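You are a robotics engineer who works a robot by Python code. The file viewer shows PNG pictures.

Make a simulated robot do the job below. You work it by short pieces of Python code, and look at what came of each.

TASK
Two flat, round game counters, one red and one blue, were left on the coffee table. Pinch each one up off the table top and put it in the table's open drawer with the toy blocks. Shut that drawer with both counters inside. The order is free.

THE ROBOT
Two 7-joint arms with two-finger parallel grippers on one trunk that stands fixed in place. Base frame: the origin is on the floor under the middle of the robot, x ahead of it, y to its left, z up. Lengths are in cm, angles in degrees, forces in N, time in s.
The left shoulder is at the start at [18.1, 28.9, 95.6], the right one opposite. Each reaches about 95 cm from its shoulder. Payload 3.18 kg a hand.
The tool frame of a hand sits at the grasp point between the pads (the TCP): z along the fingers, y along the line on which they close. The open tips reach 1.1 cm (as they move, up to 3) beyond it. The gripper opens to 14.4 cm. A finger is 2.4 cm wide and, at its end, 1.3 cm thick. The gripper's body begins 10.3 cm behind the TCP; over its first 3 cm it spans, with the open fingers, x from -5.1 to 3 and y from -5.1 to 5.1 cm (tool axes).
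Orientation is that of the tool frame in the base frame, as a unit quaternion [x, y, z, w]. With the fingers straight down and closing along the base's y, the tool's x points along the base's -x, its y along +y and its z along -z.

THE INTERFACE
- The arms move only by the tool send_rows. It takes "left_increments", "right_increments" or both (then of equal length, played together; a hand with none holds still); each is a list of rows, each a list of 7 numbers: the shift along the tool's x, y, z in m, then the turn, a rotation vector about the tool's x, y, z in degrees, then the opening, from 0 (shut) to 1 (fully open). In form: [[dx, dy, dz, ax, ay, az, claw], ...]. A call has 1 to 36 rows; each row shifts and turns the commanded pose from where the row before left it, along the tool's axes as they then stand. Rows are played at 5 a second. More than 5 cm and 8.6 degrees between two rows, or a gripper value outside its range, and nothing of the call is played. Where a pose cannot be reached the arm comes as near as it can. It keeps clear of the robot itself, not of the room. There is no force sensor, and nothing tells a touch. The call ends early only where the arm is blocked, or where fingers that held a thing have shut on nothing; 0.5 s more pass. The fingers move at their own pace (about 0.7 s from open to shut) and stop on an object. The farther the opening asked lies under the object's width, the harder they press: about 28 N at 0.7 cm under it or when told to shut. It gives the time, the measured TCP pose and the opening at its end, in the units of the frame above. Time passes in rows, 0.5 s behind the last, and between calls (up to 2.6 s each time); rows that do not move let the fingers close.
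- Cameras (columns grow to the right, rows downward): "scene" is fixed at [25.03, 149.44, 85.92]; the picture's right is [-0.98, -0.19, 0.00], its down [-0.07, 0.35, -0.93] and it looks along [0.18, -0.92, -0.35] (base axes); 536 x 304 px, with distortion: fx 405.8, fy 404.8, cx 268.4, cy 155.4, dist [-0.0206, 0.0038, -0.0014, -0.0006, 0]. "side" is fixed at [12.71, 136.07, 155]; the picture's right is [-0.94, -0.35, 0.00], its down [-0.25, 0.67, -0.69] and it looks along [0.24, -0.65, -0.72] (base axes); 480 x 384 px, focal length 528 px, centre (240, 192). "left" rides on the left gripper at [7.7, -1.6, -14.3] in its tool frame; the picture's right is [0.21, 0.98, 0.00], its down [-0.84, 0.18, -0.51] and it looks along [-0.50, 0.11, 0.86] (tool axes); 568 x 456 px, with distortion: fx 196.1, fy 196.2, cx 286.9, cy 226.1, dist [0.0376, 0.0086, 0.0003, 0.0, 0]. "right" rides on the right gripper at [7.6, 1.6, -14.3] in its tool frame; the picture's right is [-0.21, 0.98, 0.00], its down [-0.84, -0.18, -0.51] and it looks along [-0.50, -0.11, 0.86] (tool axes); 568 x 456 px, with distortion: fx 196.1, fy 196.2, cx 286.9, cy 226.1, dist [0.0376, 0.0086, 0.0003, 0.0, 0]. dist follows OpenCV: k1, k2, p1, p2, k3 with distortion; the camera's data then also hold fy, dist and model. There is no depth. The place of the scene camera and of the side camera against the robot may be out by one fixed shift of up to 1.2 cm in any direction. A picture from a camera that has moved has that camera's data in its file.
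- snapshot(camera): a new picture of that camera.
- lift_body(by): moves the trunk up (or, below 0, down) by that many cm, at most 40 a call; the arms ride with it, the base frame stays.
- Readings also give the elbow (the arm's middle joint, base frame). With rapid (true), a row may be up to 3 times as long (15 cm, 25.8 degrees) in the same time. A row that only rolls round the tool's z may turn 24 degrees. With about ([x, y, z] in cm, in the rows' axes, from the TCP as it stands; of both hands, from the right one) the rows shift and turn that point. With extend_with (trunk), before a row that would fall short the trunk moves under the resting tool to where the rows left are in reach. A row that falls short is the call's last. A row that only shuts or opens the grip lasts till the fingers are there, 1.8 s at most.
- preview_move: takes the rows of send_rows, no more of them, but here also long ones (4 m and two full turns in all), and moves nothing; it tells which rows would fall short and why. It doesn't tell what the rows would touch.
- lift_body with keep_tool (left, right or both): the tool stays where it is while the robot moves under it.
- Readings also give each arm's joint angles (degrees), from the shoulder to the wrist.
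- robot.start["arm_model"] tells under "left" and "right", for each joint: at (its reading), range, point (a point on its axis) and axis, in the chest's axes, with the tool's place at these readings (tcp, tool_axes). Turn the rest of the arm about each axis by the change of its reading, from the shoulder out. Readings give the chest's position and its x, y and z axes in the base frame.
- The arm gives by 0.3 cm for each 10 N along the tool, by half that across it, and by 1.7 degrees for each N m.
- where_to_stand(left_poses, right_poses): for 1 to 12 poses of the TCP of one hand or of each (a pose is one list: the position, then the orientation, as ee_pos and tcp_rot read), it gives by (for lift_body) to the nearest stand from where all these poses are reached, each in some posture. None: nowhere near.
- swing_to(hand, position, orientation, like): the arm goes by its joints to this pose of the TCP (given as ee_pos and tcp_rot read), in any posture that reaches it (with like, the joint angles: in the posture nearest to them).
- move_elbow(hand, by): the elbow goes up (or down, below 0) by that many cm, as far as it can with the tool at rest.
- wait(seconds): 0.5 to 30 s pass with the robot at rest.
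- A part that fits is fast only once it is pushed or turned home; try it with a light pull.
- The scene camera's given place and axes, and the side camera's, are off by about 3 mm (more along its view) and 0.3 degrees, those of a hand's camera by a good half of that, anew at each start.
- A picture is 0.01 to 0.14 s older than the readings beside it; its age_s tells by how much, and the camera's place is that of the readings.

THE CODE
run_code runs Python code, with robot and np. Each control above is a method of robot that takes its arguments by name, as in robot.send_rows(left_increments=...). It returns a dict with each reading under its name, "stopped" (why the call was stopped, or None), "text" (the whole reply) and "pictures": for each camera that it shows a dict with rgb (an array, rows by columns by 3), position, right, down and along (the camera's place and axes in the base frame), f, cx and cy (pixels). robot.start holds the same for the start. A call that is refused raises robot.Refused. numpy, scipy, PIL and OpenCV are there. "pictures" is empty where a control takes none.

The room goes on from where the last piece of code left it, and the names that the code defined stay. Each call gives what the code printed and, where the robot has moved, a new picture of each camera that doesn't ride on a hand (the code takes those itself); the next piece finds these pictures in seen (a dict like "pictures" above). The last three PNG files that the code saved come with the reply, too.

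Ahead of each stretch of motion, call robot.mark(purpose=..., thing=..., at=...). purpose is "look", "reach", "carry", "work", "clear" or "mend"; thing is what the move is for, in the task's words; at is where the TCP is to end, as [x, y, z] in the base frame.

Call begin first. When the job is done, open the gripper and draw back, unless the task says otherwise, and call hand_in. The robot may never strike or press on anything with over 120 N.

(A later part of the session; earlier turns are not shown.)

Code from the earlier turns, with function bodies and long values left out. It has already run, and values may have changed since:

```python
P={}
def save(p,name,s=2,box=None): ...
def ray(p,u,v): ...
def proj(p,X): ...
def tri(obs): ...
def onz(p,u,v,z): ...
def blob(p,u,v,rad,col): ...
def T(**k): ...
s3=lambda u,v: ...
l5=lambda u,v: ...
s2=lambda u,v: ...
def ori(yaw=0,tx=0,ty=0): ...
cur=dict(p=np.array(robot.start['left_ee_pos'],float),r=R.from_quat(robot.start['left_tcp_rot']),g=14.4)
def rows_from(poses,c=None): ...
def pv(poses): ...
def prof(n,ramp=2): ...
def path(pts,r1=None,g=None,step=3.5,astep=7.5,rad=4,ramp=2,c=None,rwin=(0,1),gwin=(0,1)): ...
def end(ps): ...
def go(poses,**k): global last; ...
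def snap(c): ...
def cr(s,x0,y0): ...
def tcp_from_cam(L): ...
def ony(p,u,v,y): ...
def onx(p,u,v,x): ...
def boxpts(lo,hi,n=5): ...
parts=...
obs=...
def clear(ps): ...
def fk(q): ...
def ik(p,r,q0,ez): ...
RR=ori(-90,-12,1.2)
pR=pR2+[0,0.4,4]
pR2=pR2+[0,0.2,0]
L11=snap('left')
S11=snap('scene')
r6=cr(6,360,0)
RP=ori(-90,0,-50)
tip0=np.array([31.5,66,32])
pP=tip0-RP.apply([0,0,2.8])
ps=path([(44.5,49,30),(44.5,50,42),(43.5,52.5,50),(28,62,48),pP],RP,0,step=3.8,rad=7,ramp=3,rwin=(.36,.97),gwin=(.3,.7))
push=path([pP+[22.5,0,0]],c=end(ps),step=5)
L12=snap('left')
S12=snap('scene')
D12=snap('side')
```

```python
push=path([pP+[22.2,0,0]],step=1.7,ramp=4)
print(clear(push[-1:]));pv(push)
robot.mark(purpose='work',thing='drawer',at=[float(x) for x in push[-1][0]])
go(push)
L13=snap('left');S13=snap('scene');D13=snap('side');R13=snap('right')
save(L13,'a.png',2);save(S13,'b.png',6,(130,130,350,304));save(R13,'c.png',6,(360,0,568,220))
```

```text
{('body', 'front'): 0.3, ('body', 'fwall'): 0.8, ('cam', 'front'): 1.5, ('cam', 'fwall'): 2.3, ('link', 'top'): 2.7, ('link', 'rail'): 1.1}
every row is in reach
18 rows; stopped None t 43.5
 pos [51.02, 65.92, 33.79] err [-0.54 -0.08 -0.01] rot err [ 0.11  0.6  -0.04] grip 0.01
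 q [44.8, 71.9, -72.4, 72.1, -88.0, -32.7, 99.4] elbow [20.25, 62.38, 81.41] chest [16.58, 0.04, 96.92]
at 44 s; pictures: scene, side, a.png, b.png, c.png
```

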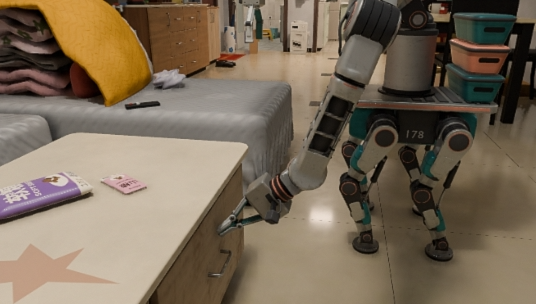

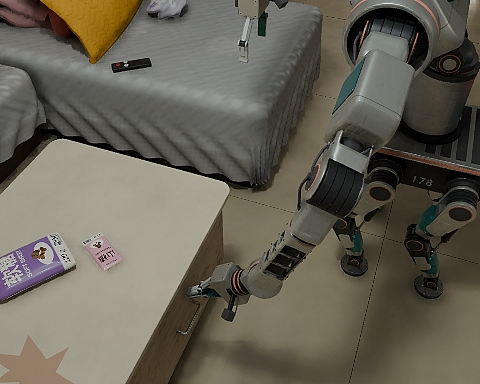

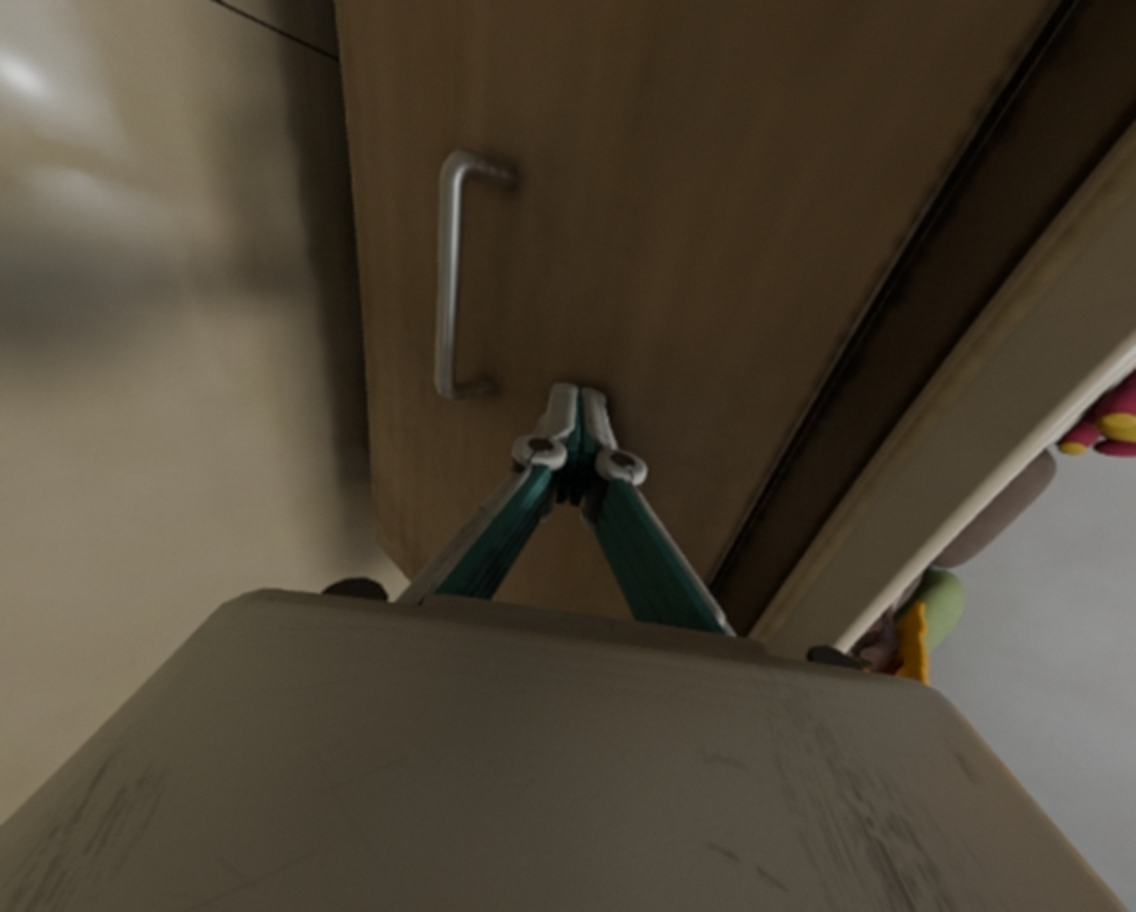

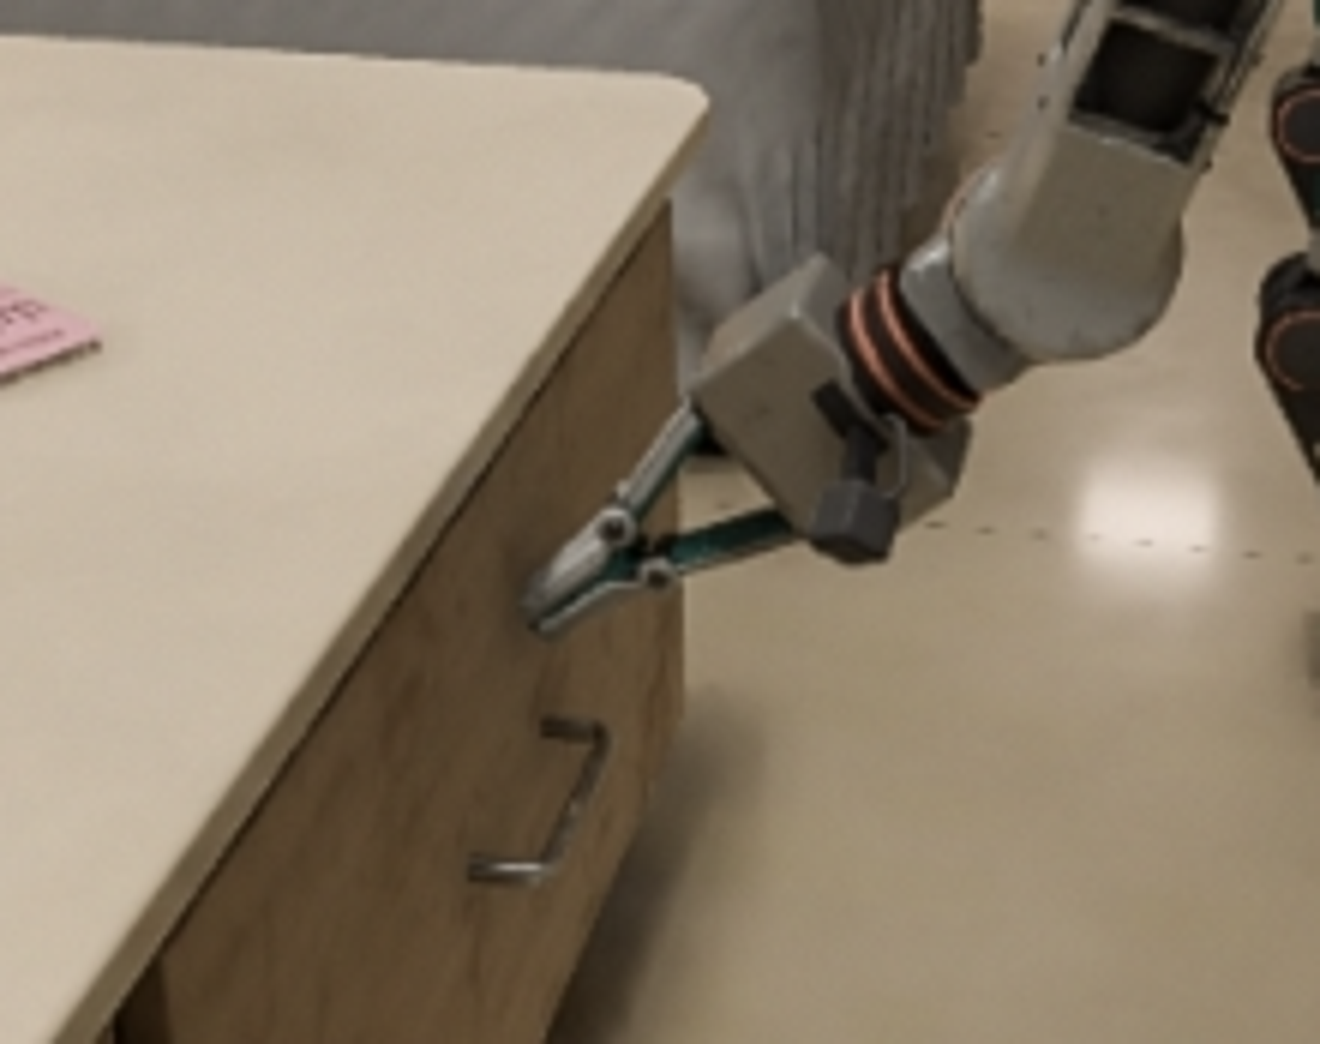

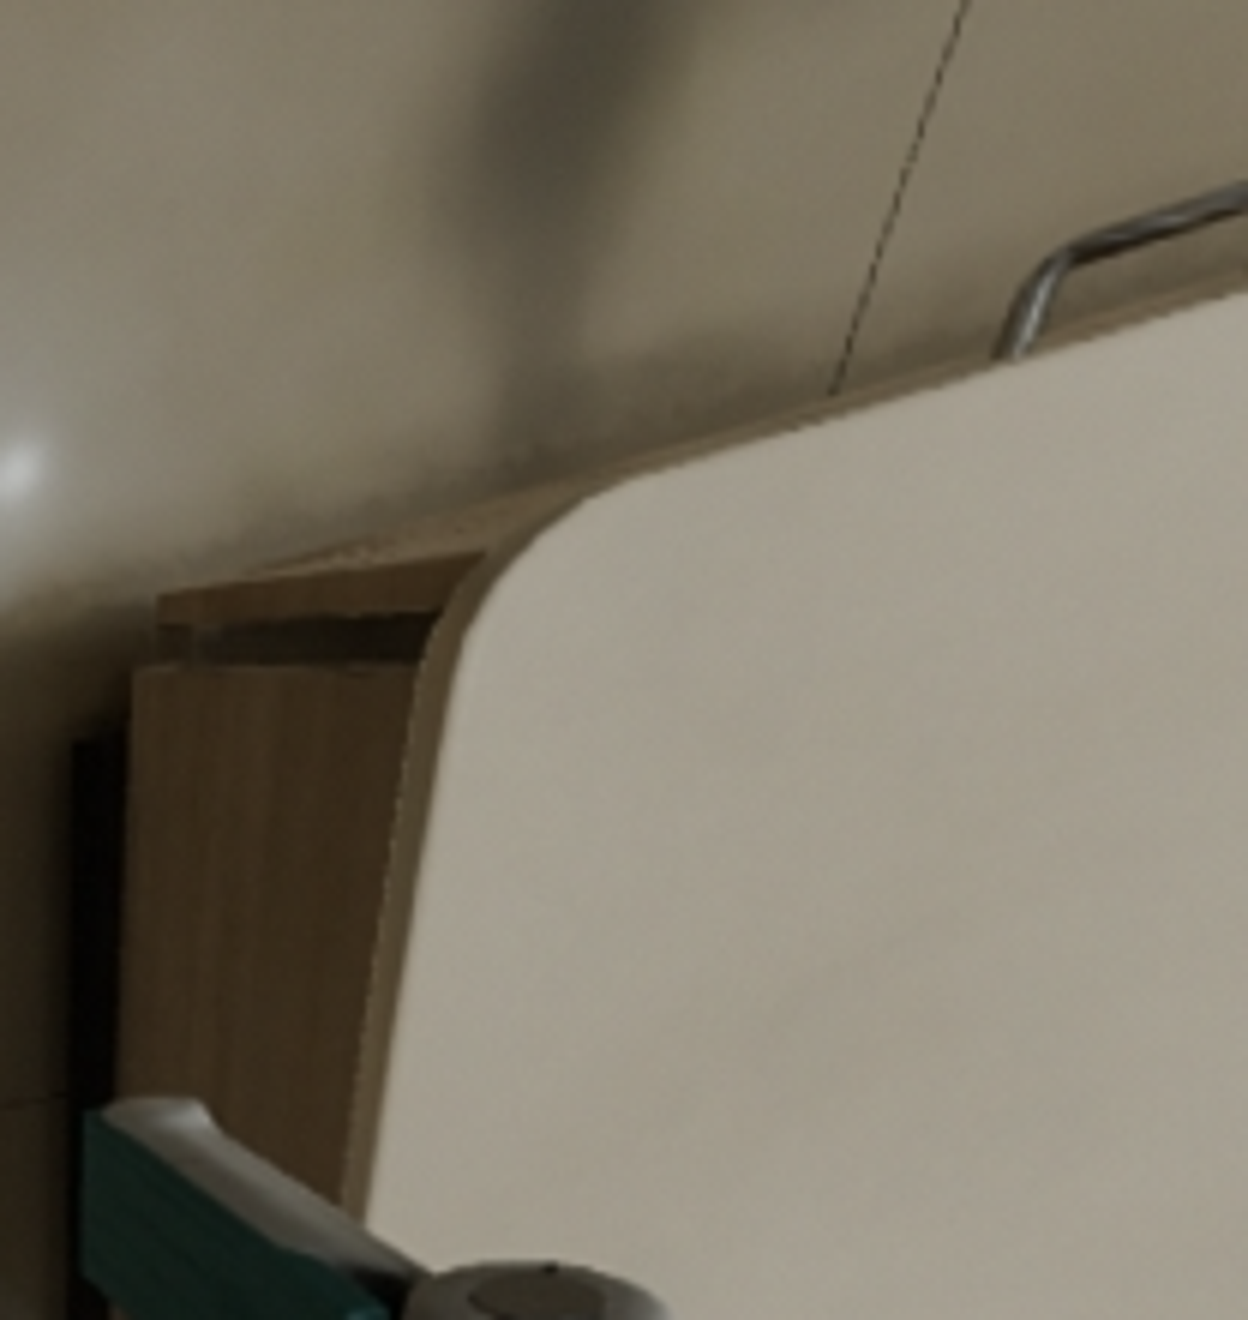

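```python
print([ony(R13,*r6(*uv),39.9).round(2) for uv in [(400,562),(400,613),(400,662),(160,597),(160,626),(160,668)]])
```

```text
[array([53.53, 39.9 , 32.32]), array([55.2 , 39.9 , 32.82]), array([56.83, 39.9 , 33.29]), array([53.72, 39.9 , 11.34]), array([55.05, 39.9 , 11.54]), array([57.02, 39.9 , 11.83])]
at 44 s; pictures: none, as the robot has not moved
```

```python
p0=cur['p'].copy();p1=p0+[1.85,0,0]
robot.mark(purpose='work',thing='drawer',at=[float(x) for x in p1])
go([(p0+(p1-p0)*t,RP,0) for t in (.25,.55,.82,1)])
L14=snap('left');S14=snap('scene');R14=snap('right')
save(S14,'b.png',6,(130,130,350,304));save(R14,'c.png',6,(360,0,568,220))
```

```text
4 rows; stopped None t 44.7
 pos [52.49, 65.95, 33.68] err [-0.92 -0.05 -0.12] rot err [-0.04  0.6  -0.11] grip 0.01
 q [46.7, 71.0, -72.4, 70.7, -90.2, -30.5, 100.2] elbow [20.37, 62.22, 81.14] chest [16.53, 0.01, 96.93]
at 45 s; pictures: scene, side, b.png, c.png
```

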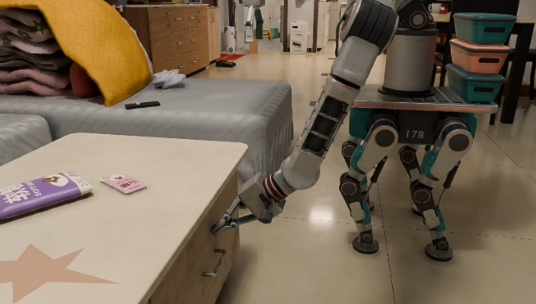

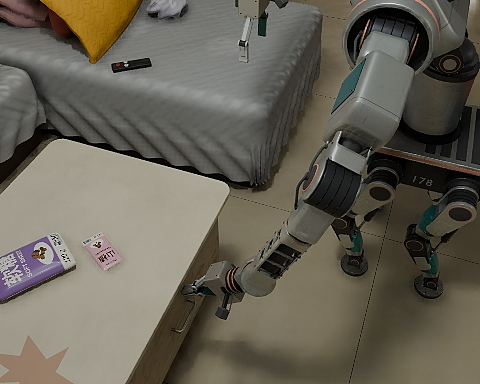

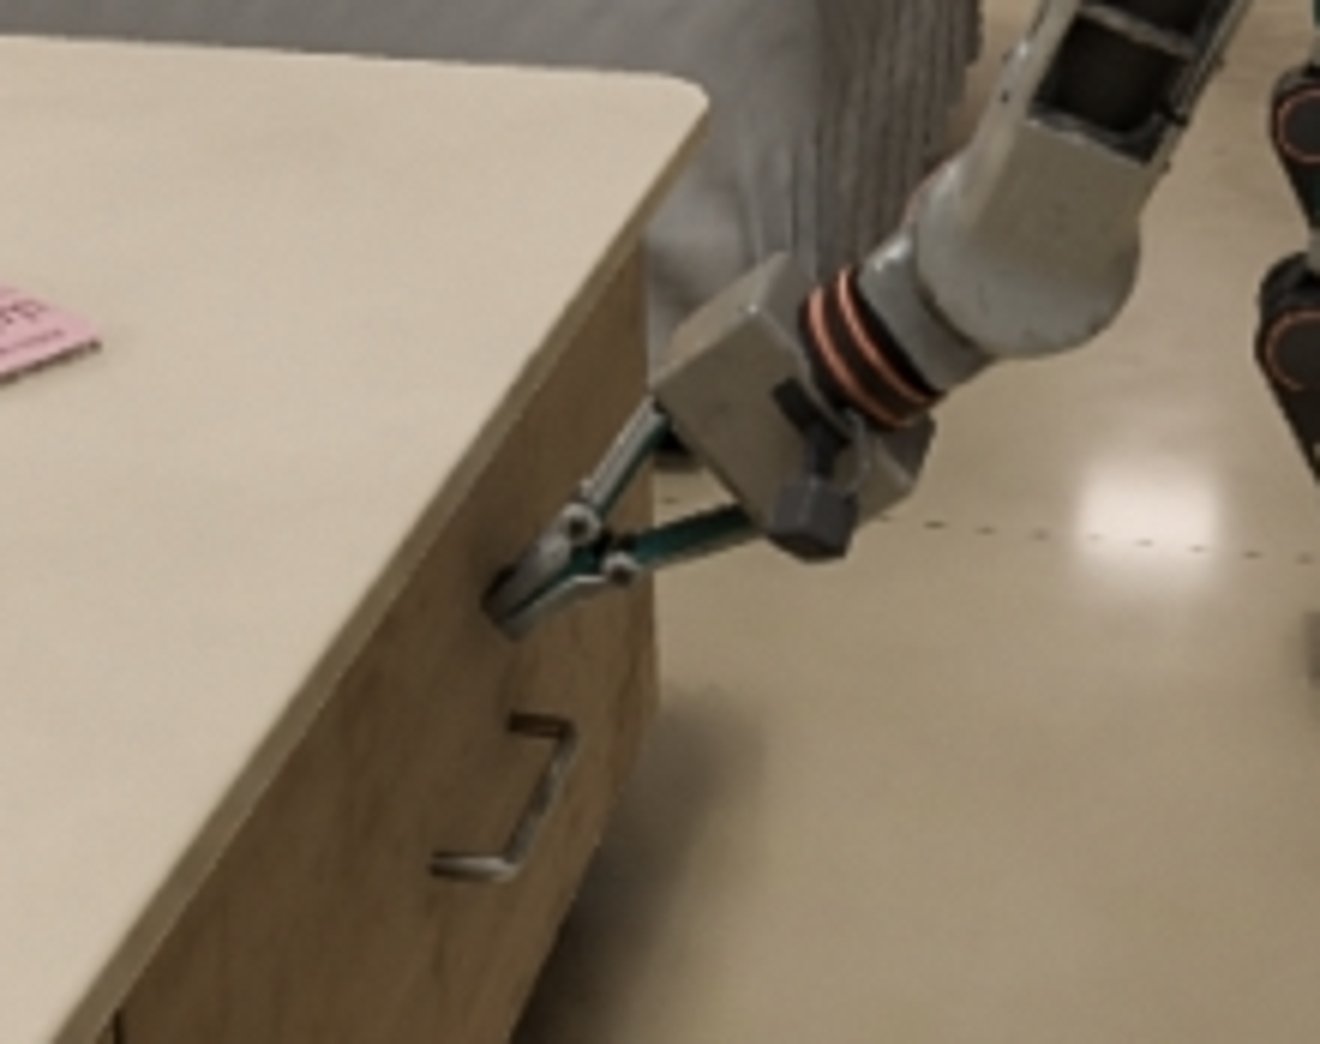

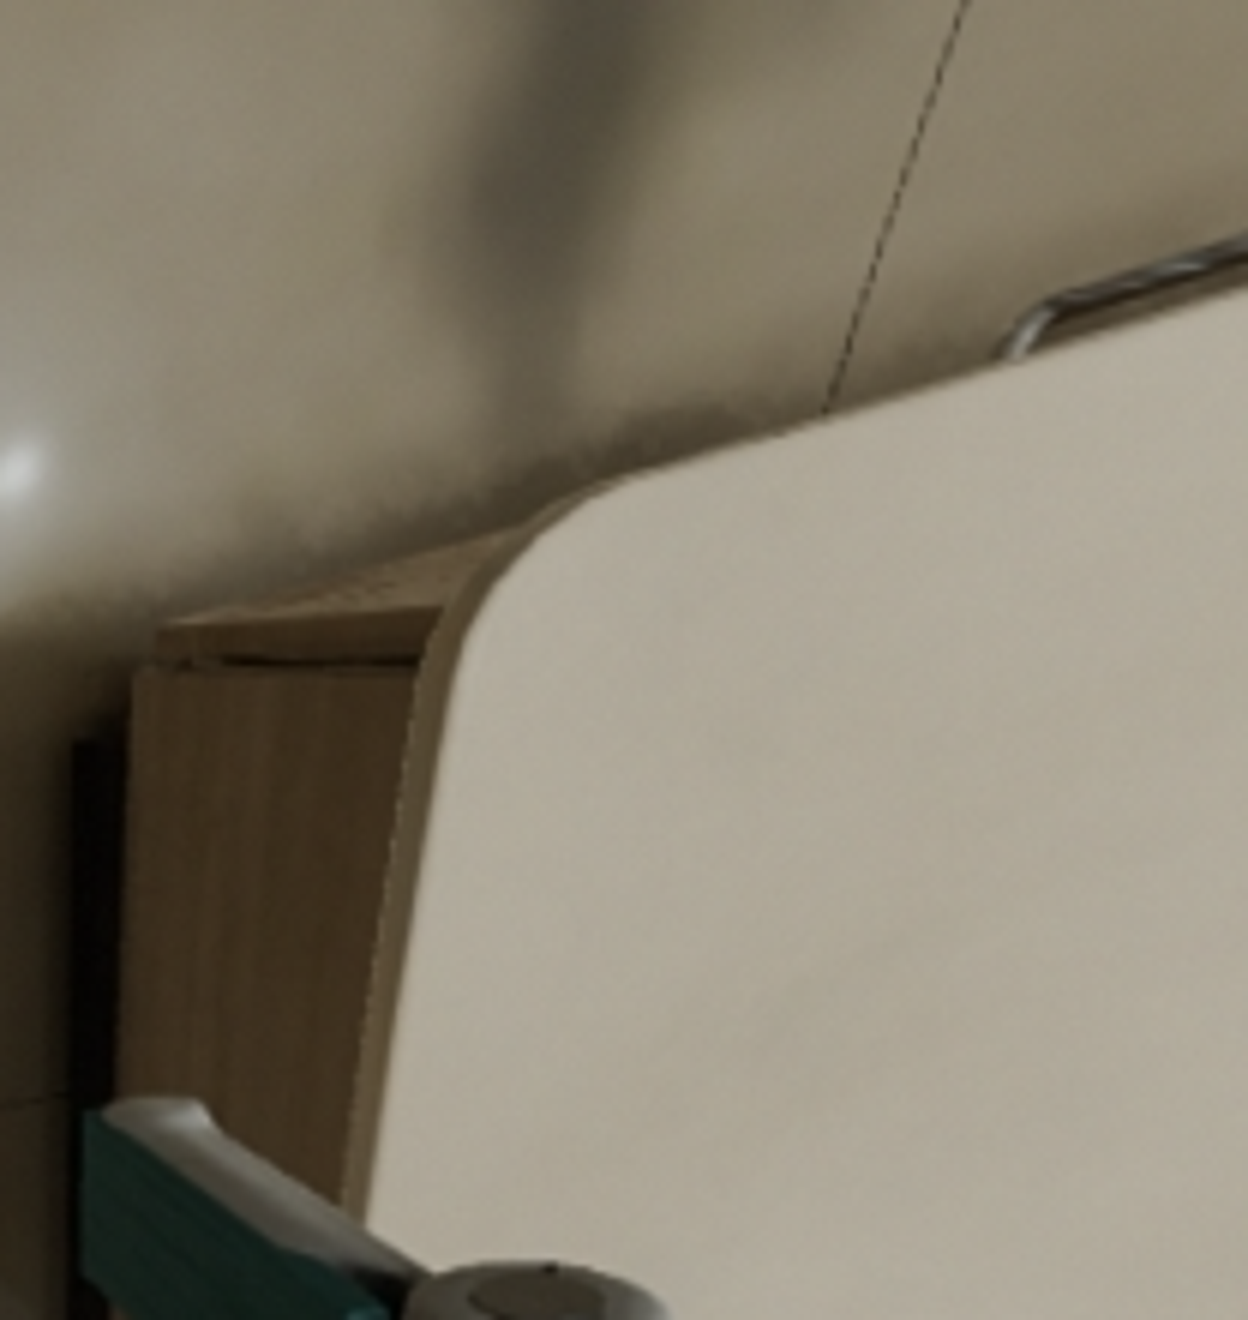

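```python
ps=path([(37,66,44)],g=14.4,step=3.5,ramp=2,gwin=(.3,1))
pv(ps)
robot.mark(purpose='clear',thing='drawer',at=[37,66,44])
go(ps)
L15=snap('left');S15=snap('scene');R15=snap('right')
save(L15,'a.png',2);save(S15,'b.png',6,(130,130,350,304));save(R15,'c.png',6,(360,0,568,220))
```

```text
every row is in reach
8 rows; stopped None t 46.9
 pos [36.92, 66.1, 44.02] err [-0.08  0.1   0.02] rot err [-0.21  0.06  0.26] grip 14.39
 q [25.6, 92.3, -76.6, 96.4, -70.0, -60.2, 101.1] elbow [18.59, 65.41, 94.03] chest [16.58, 0.04, 96.93]
at 47 s; pictures: scene, side, a.png, b.png, c.png
```

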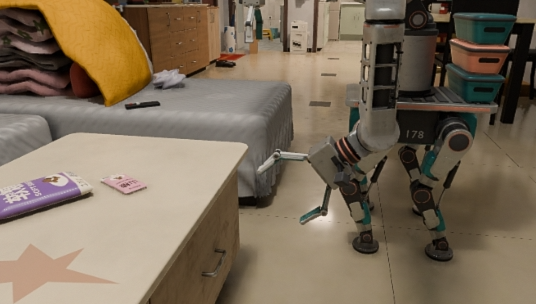

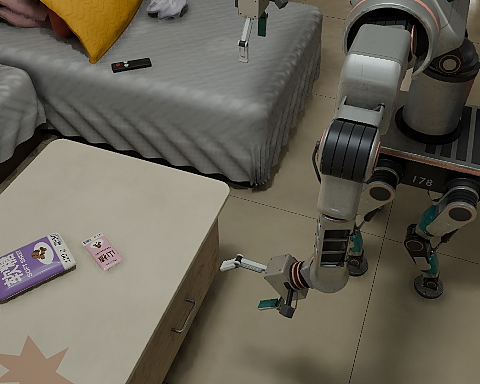

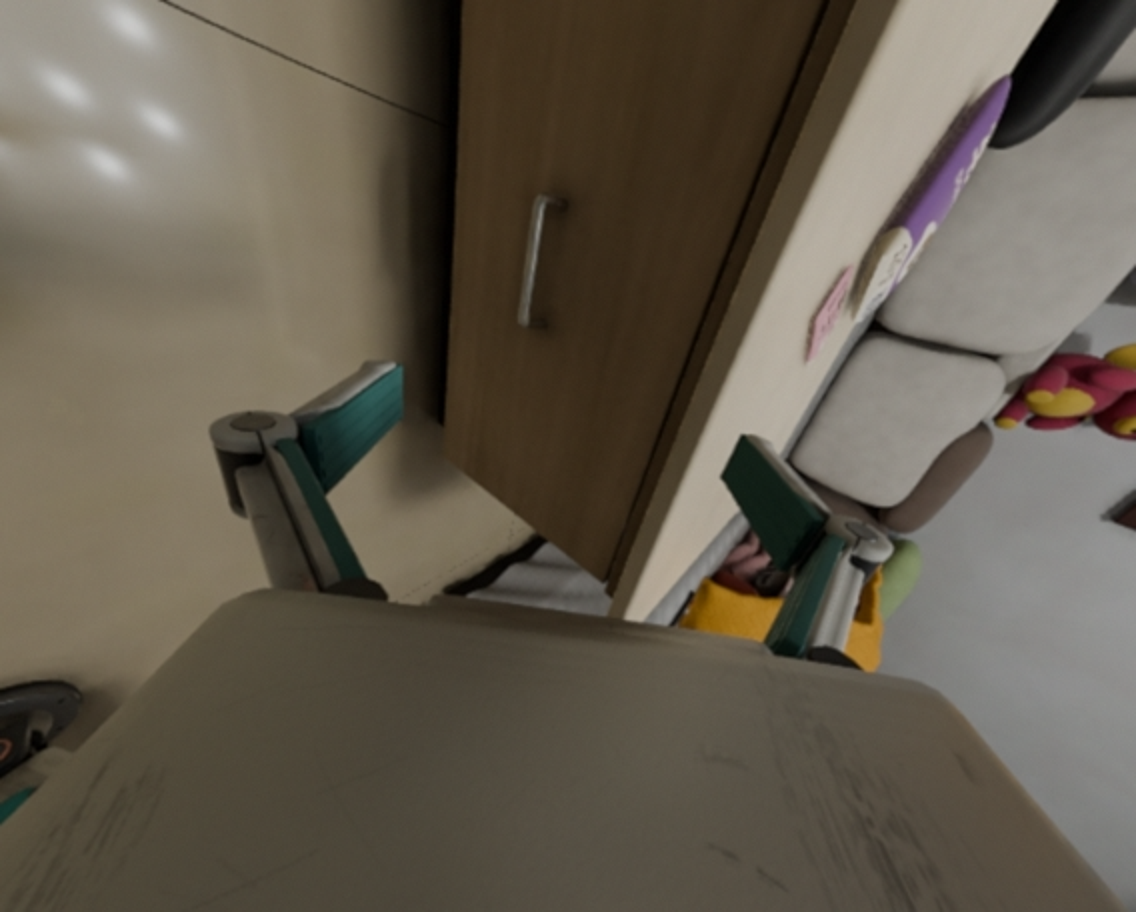

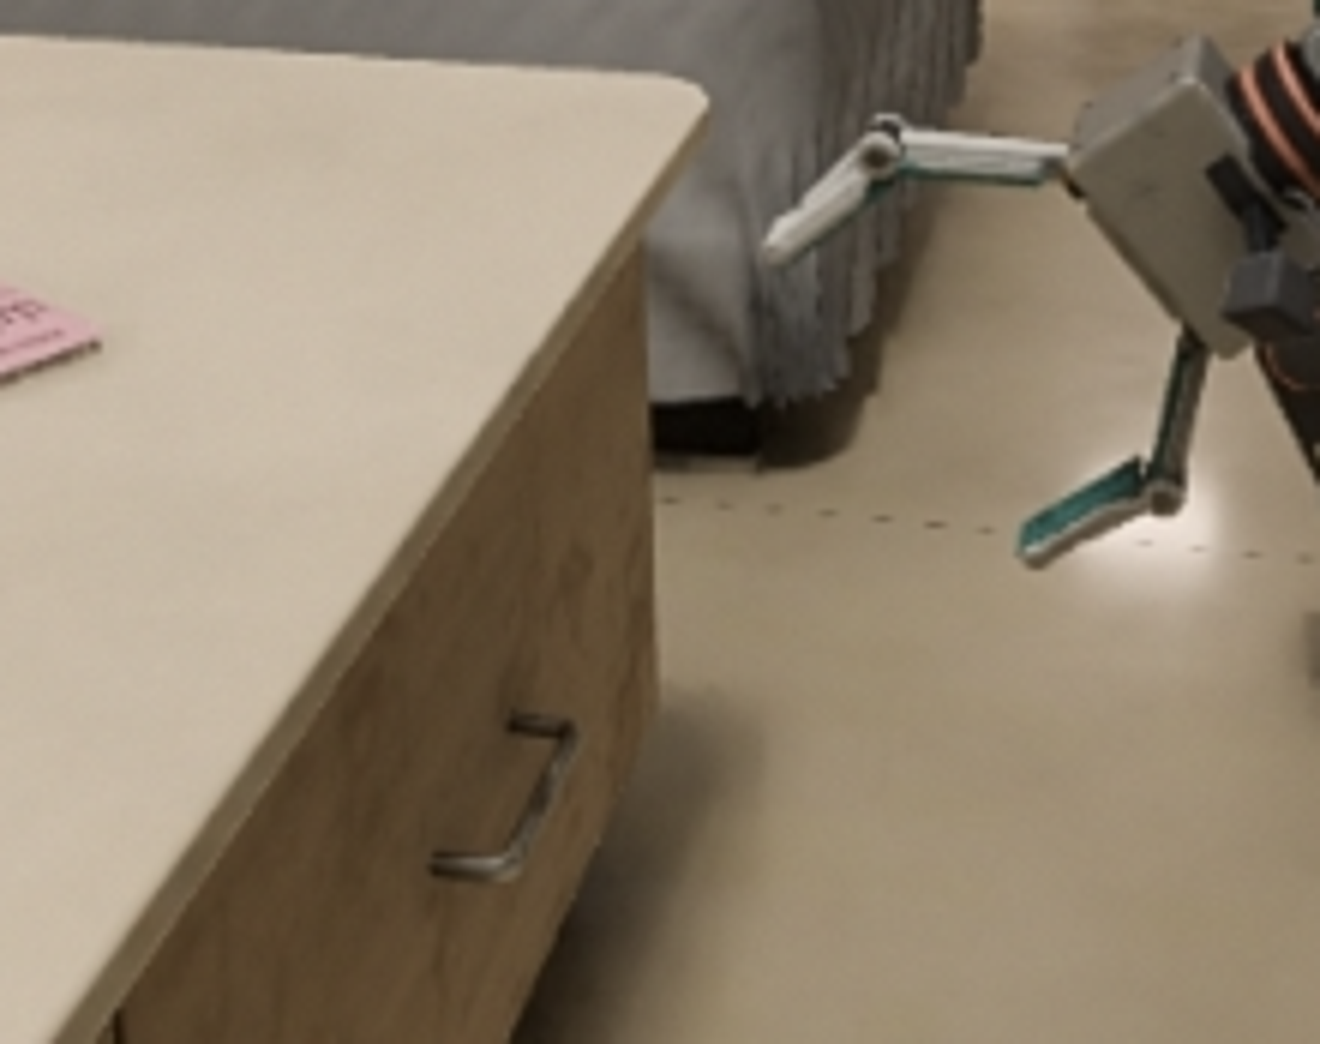

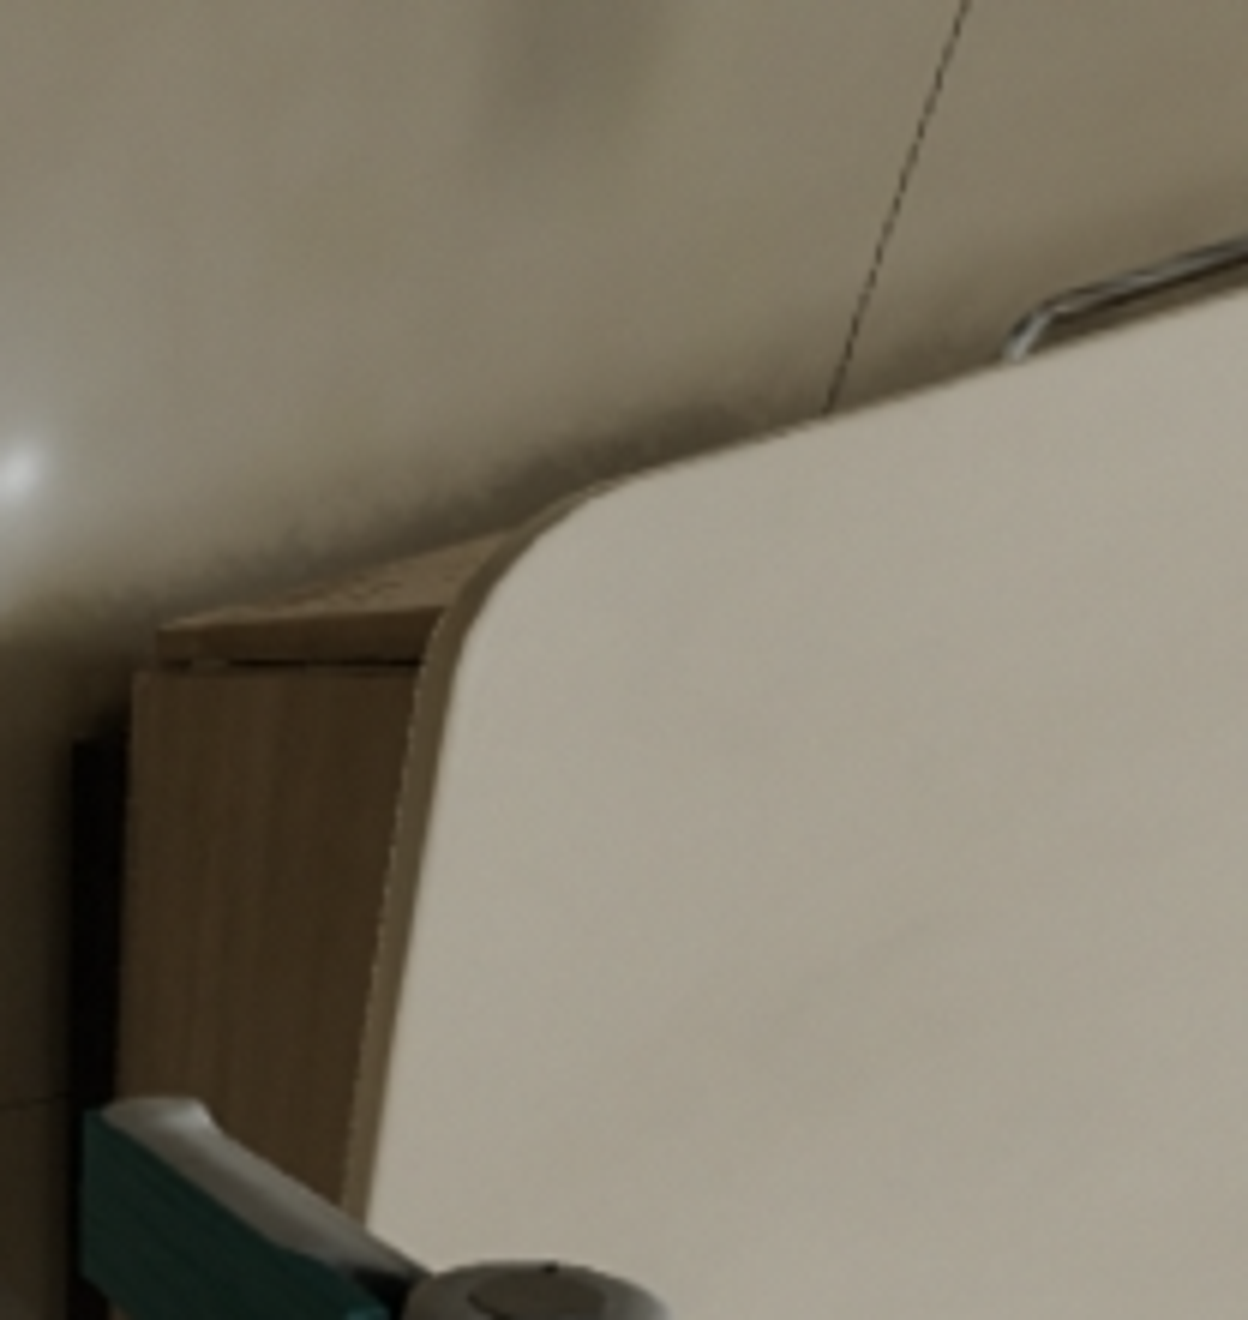

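Request:
hand_in()

```text
Handed in.
```

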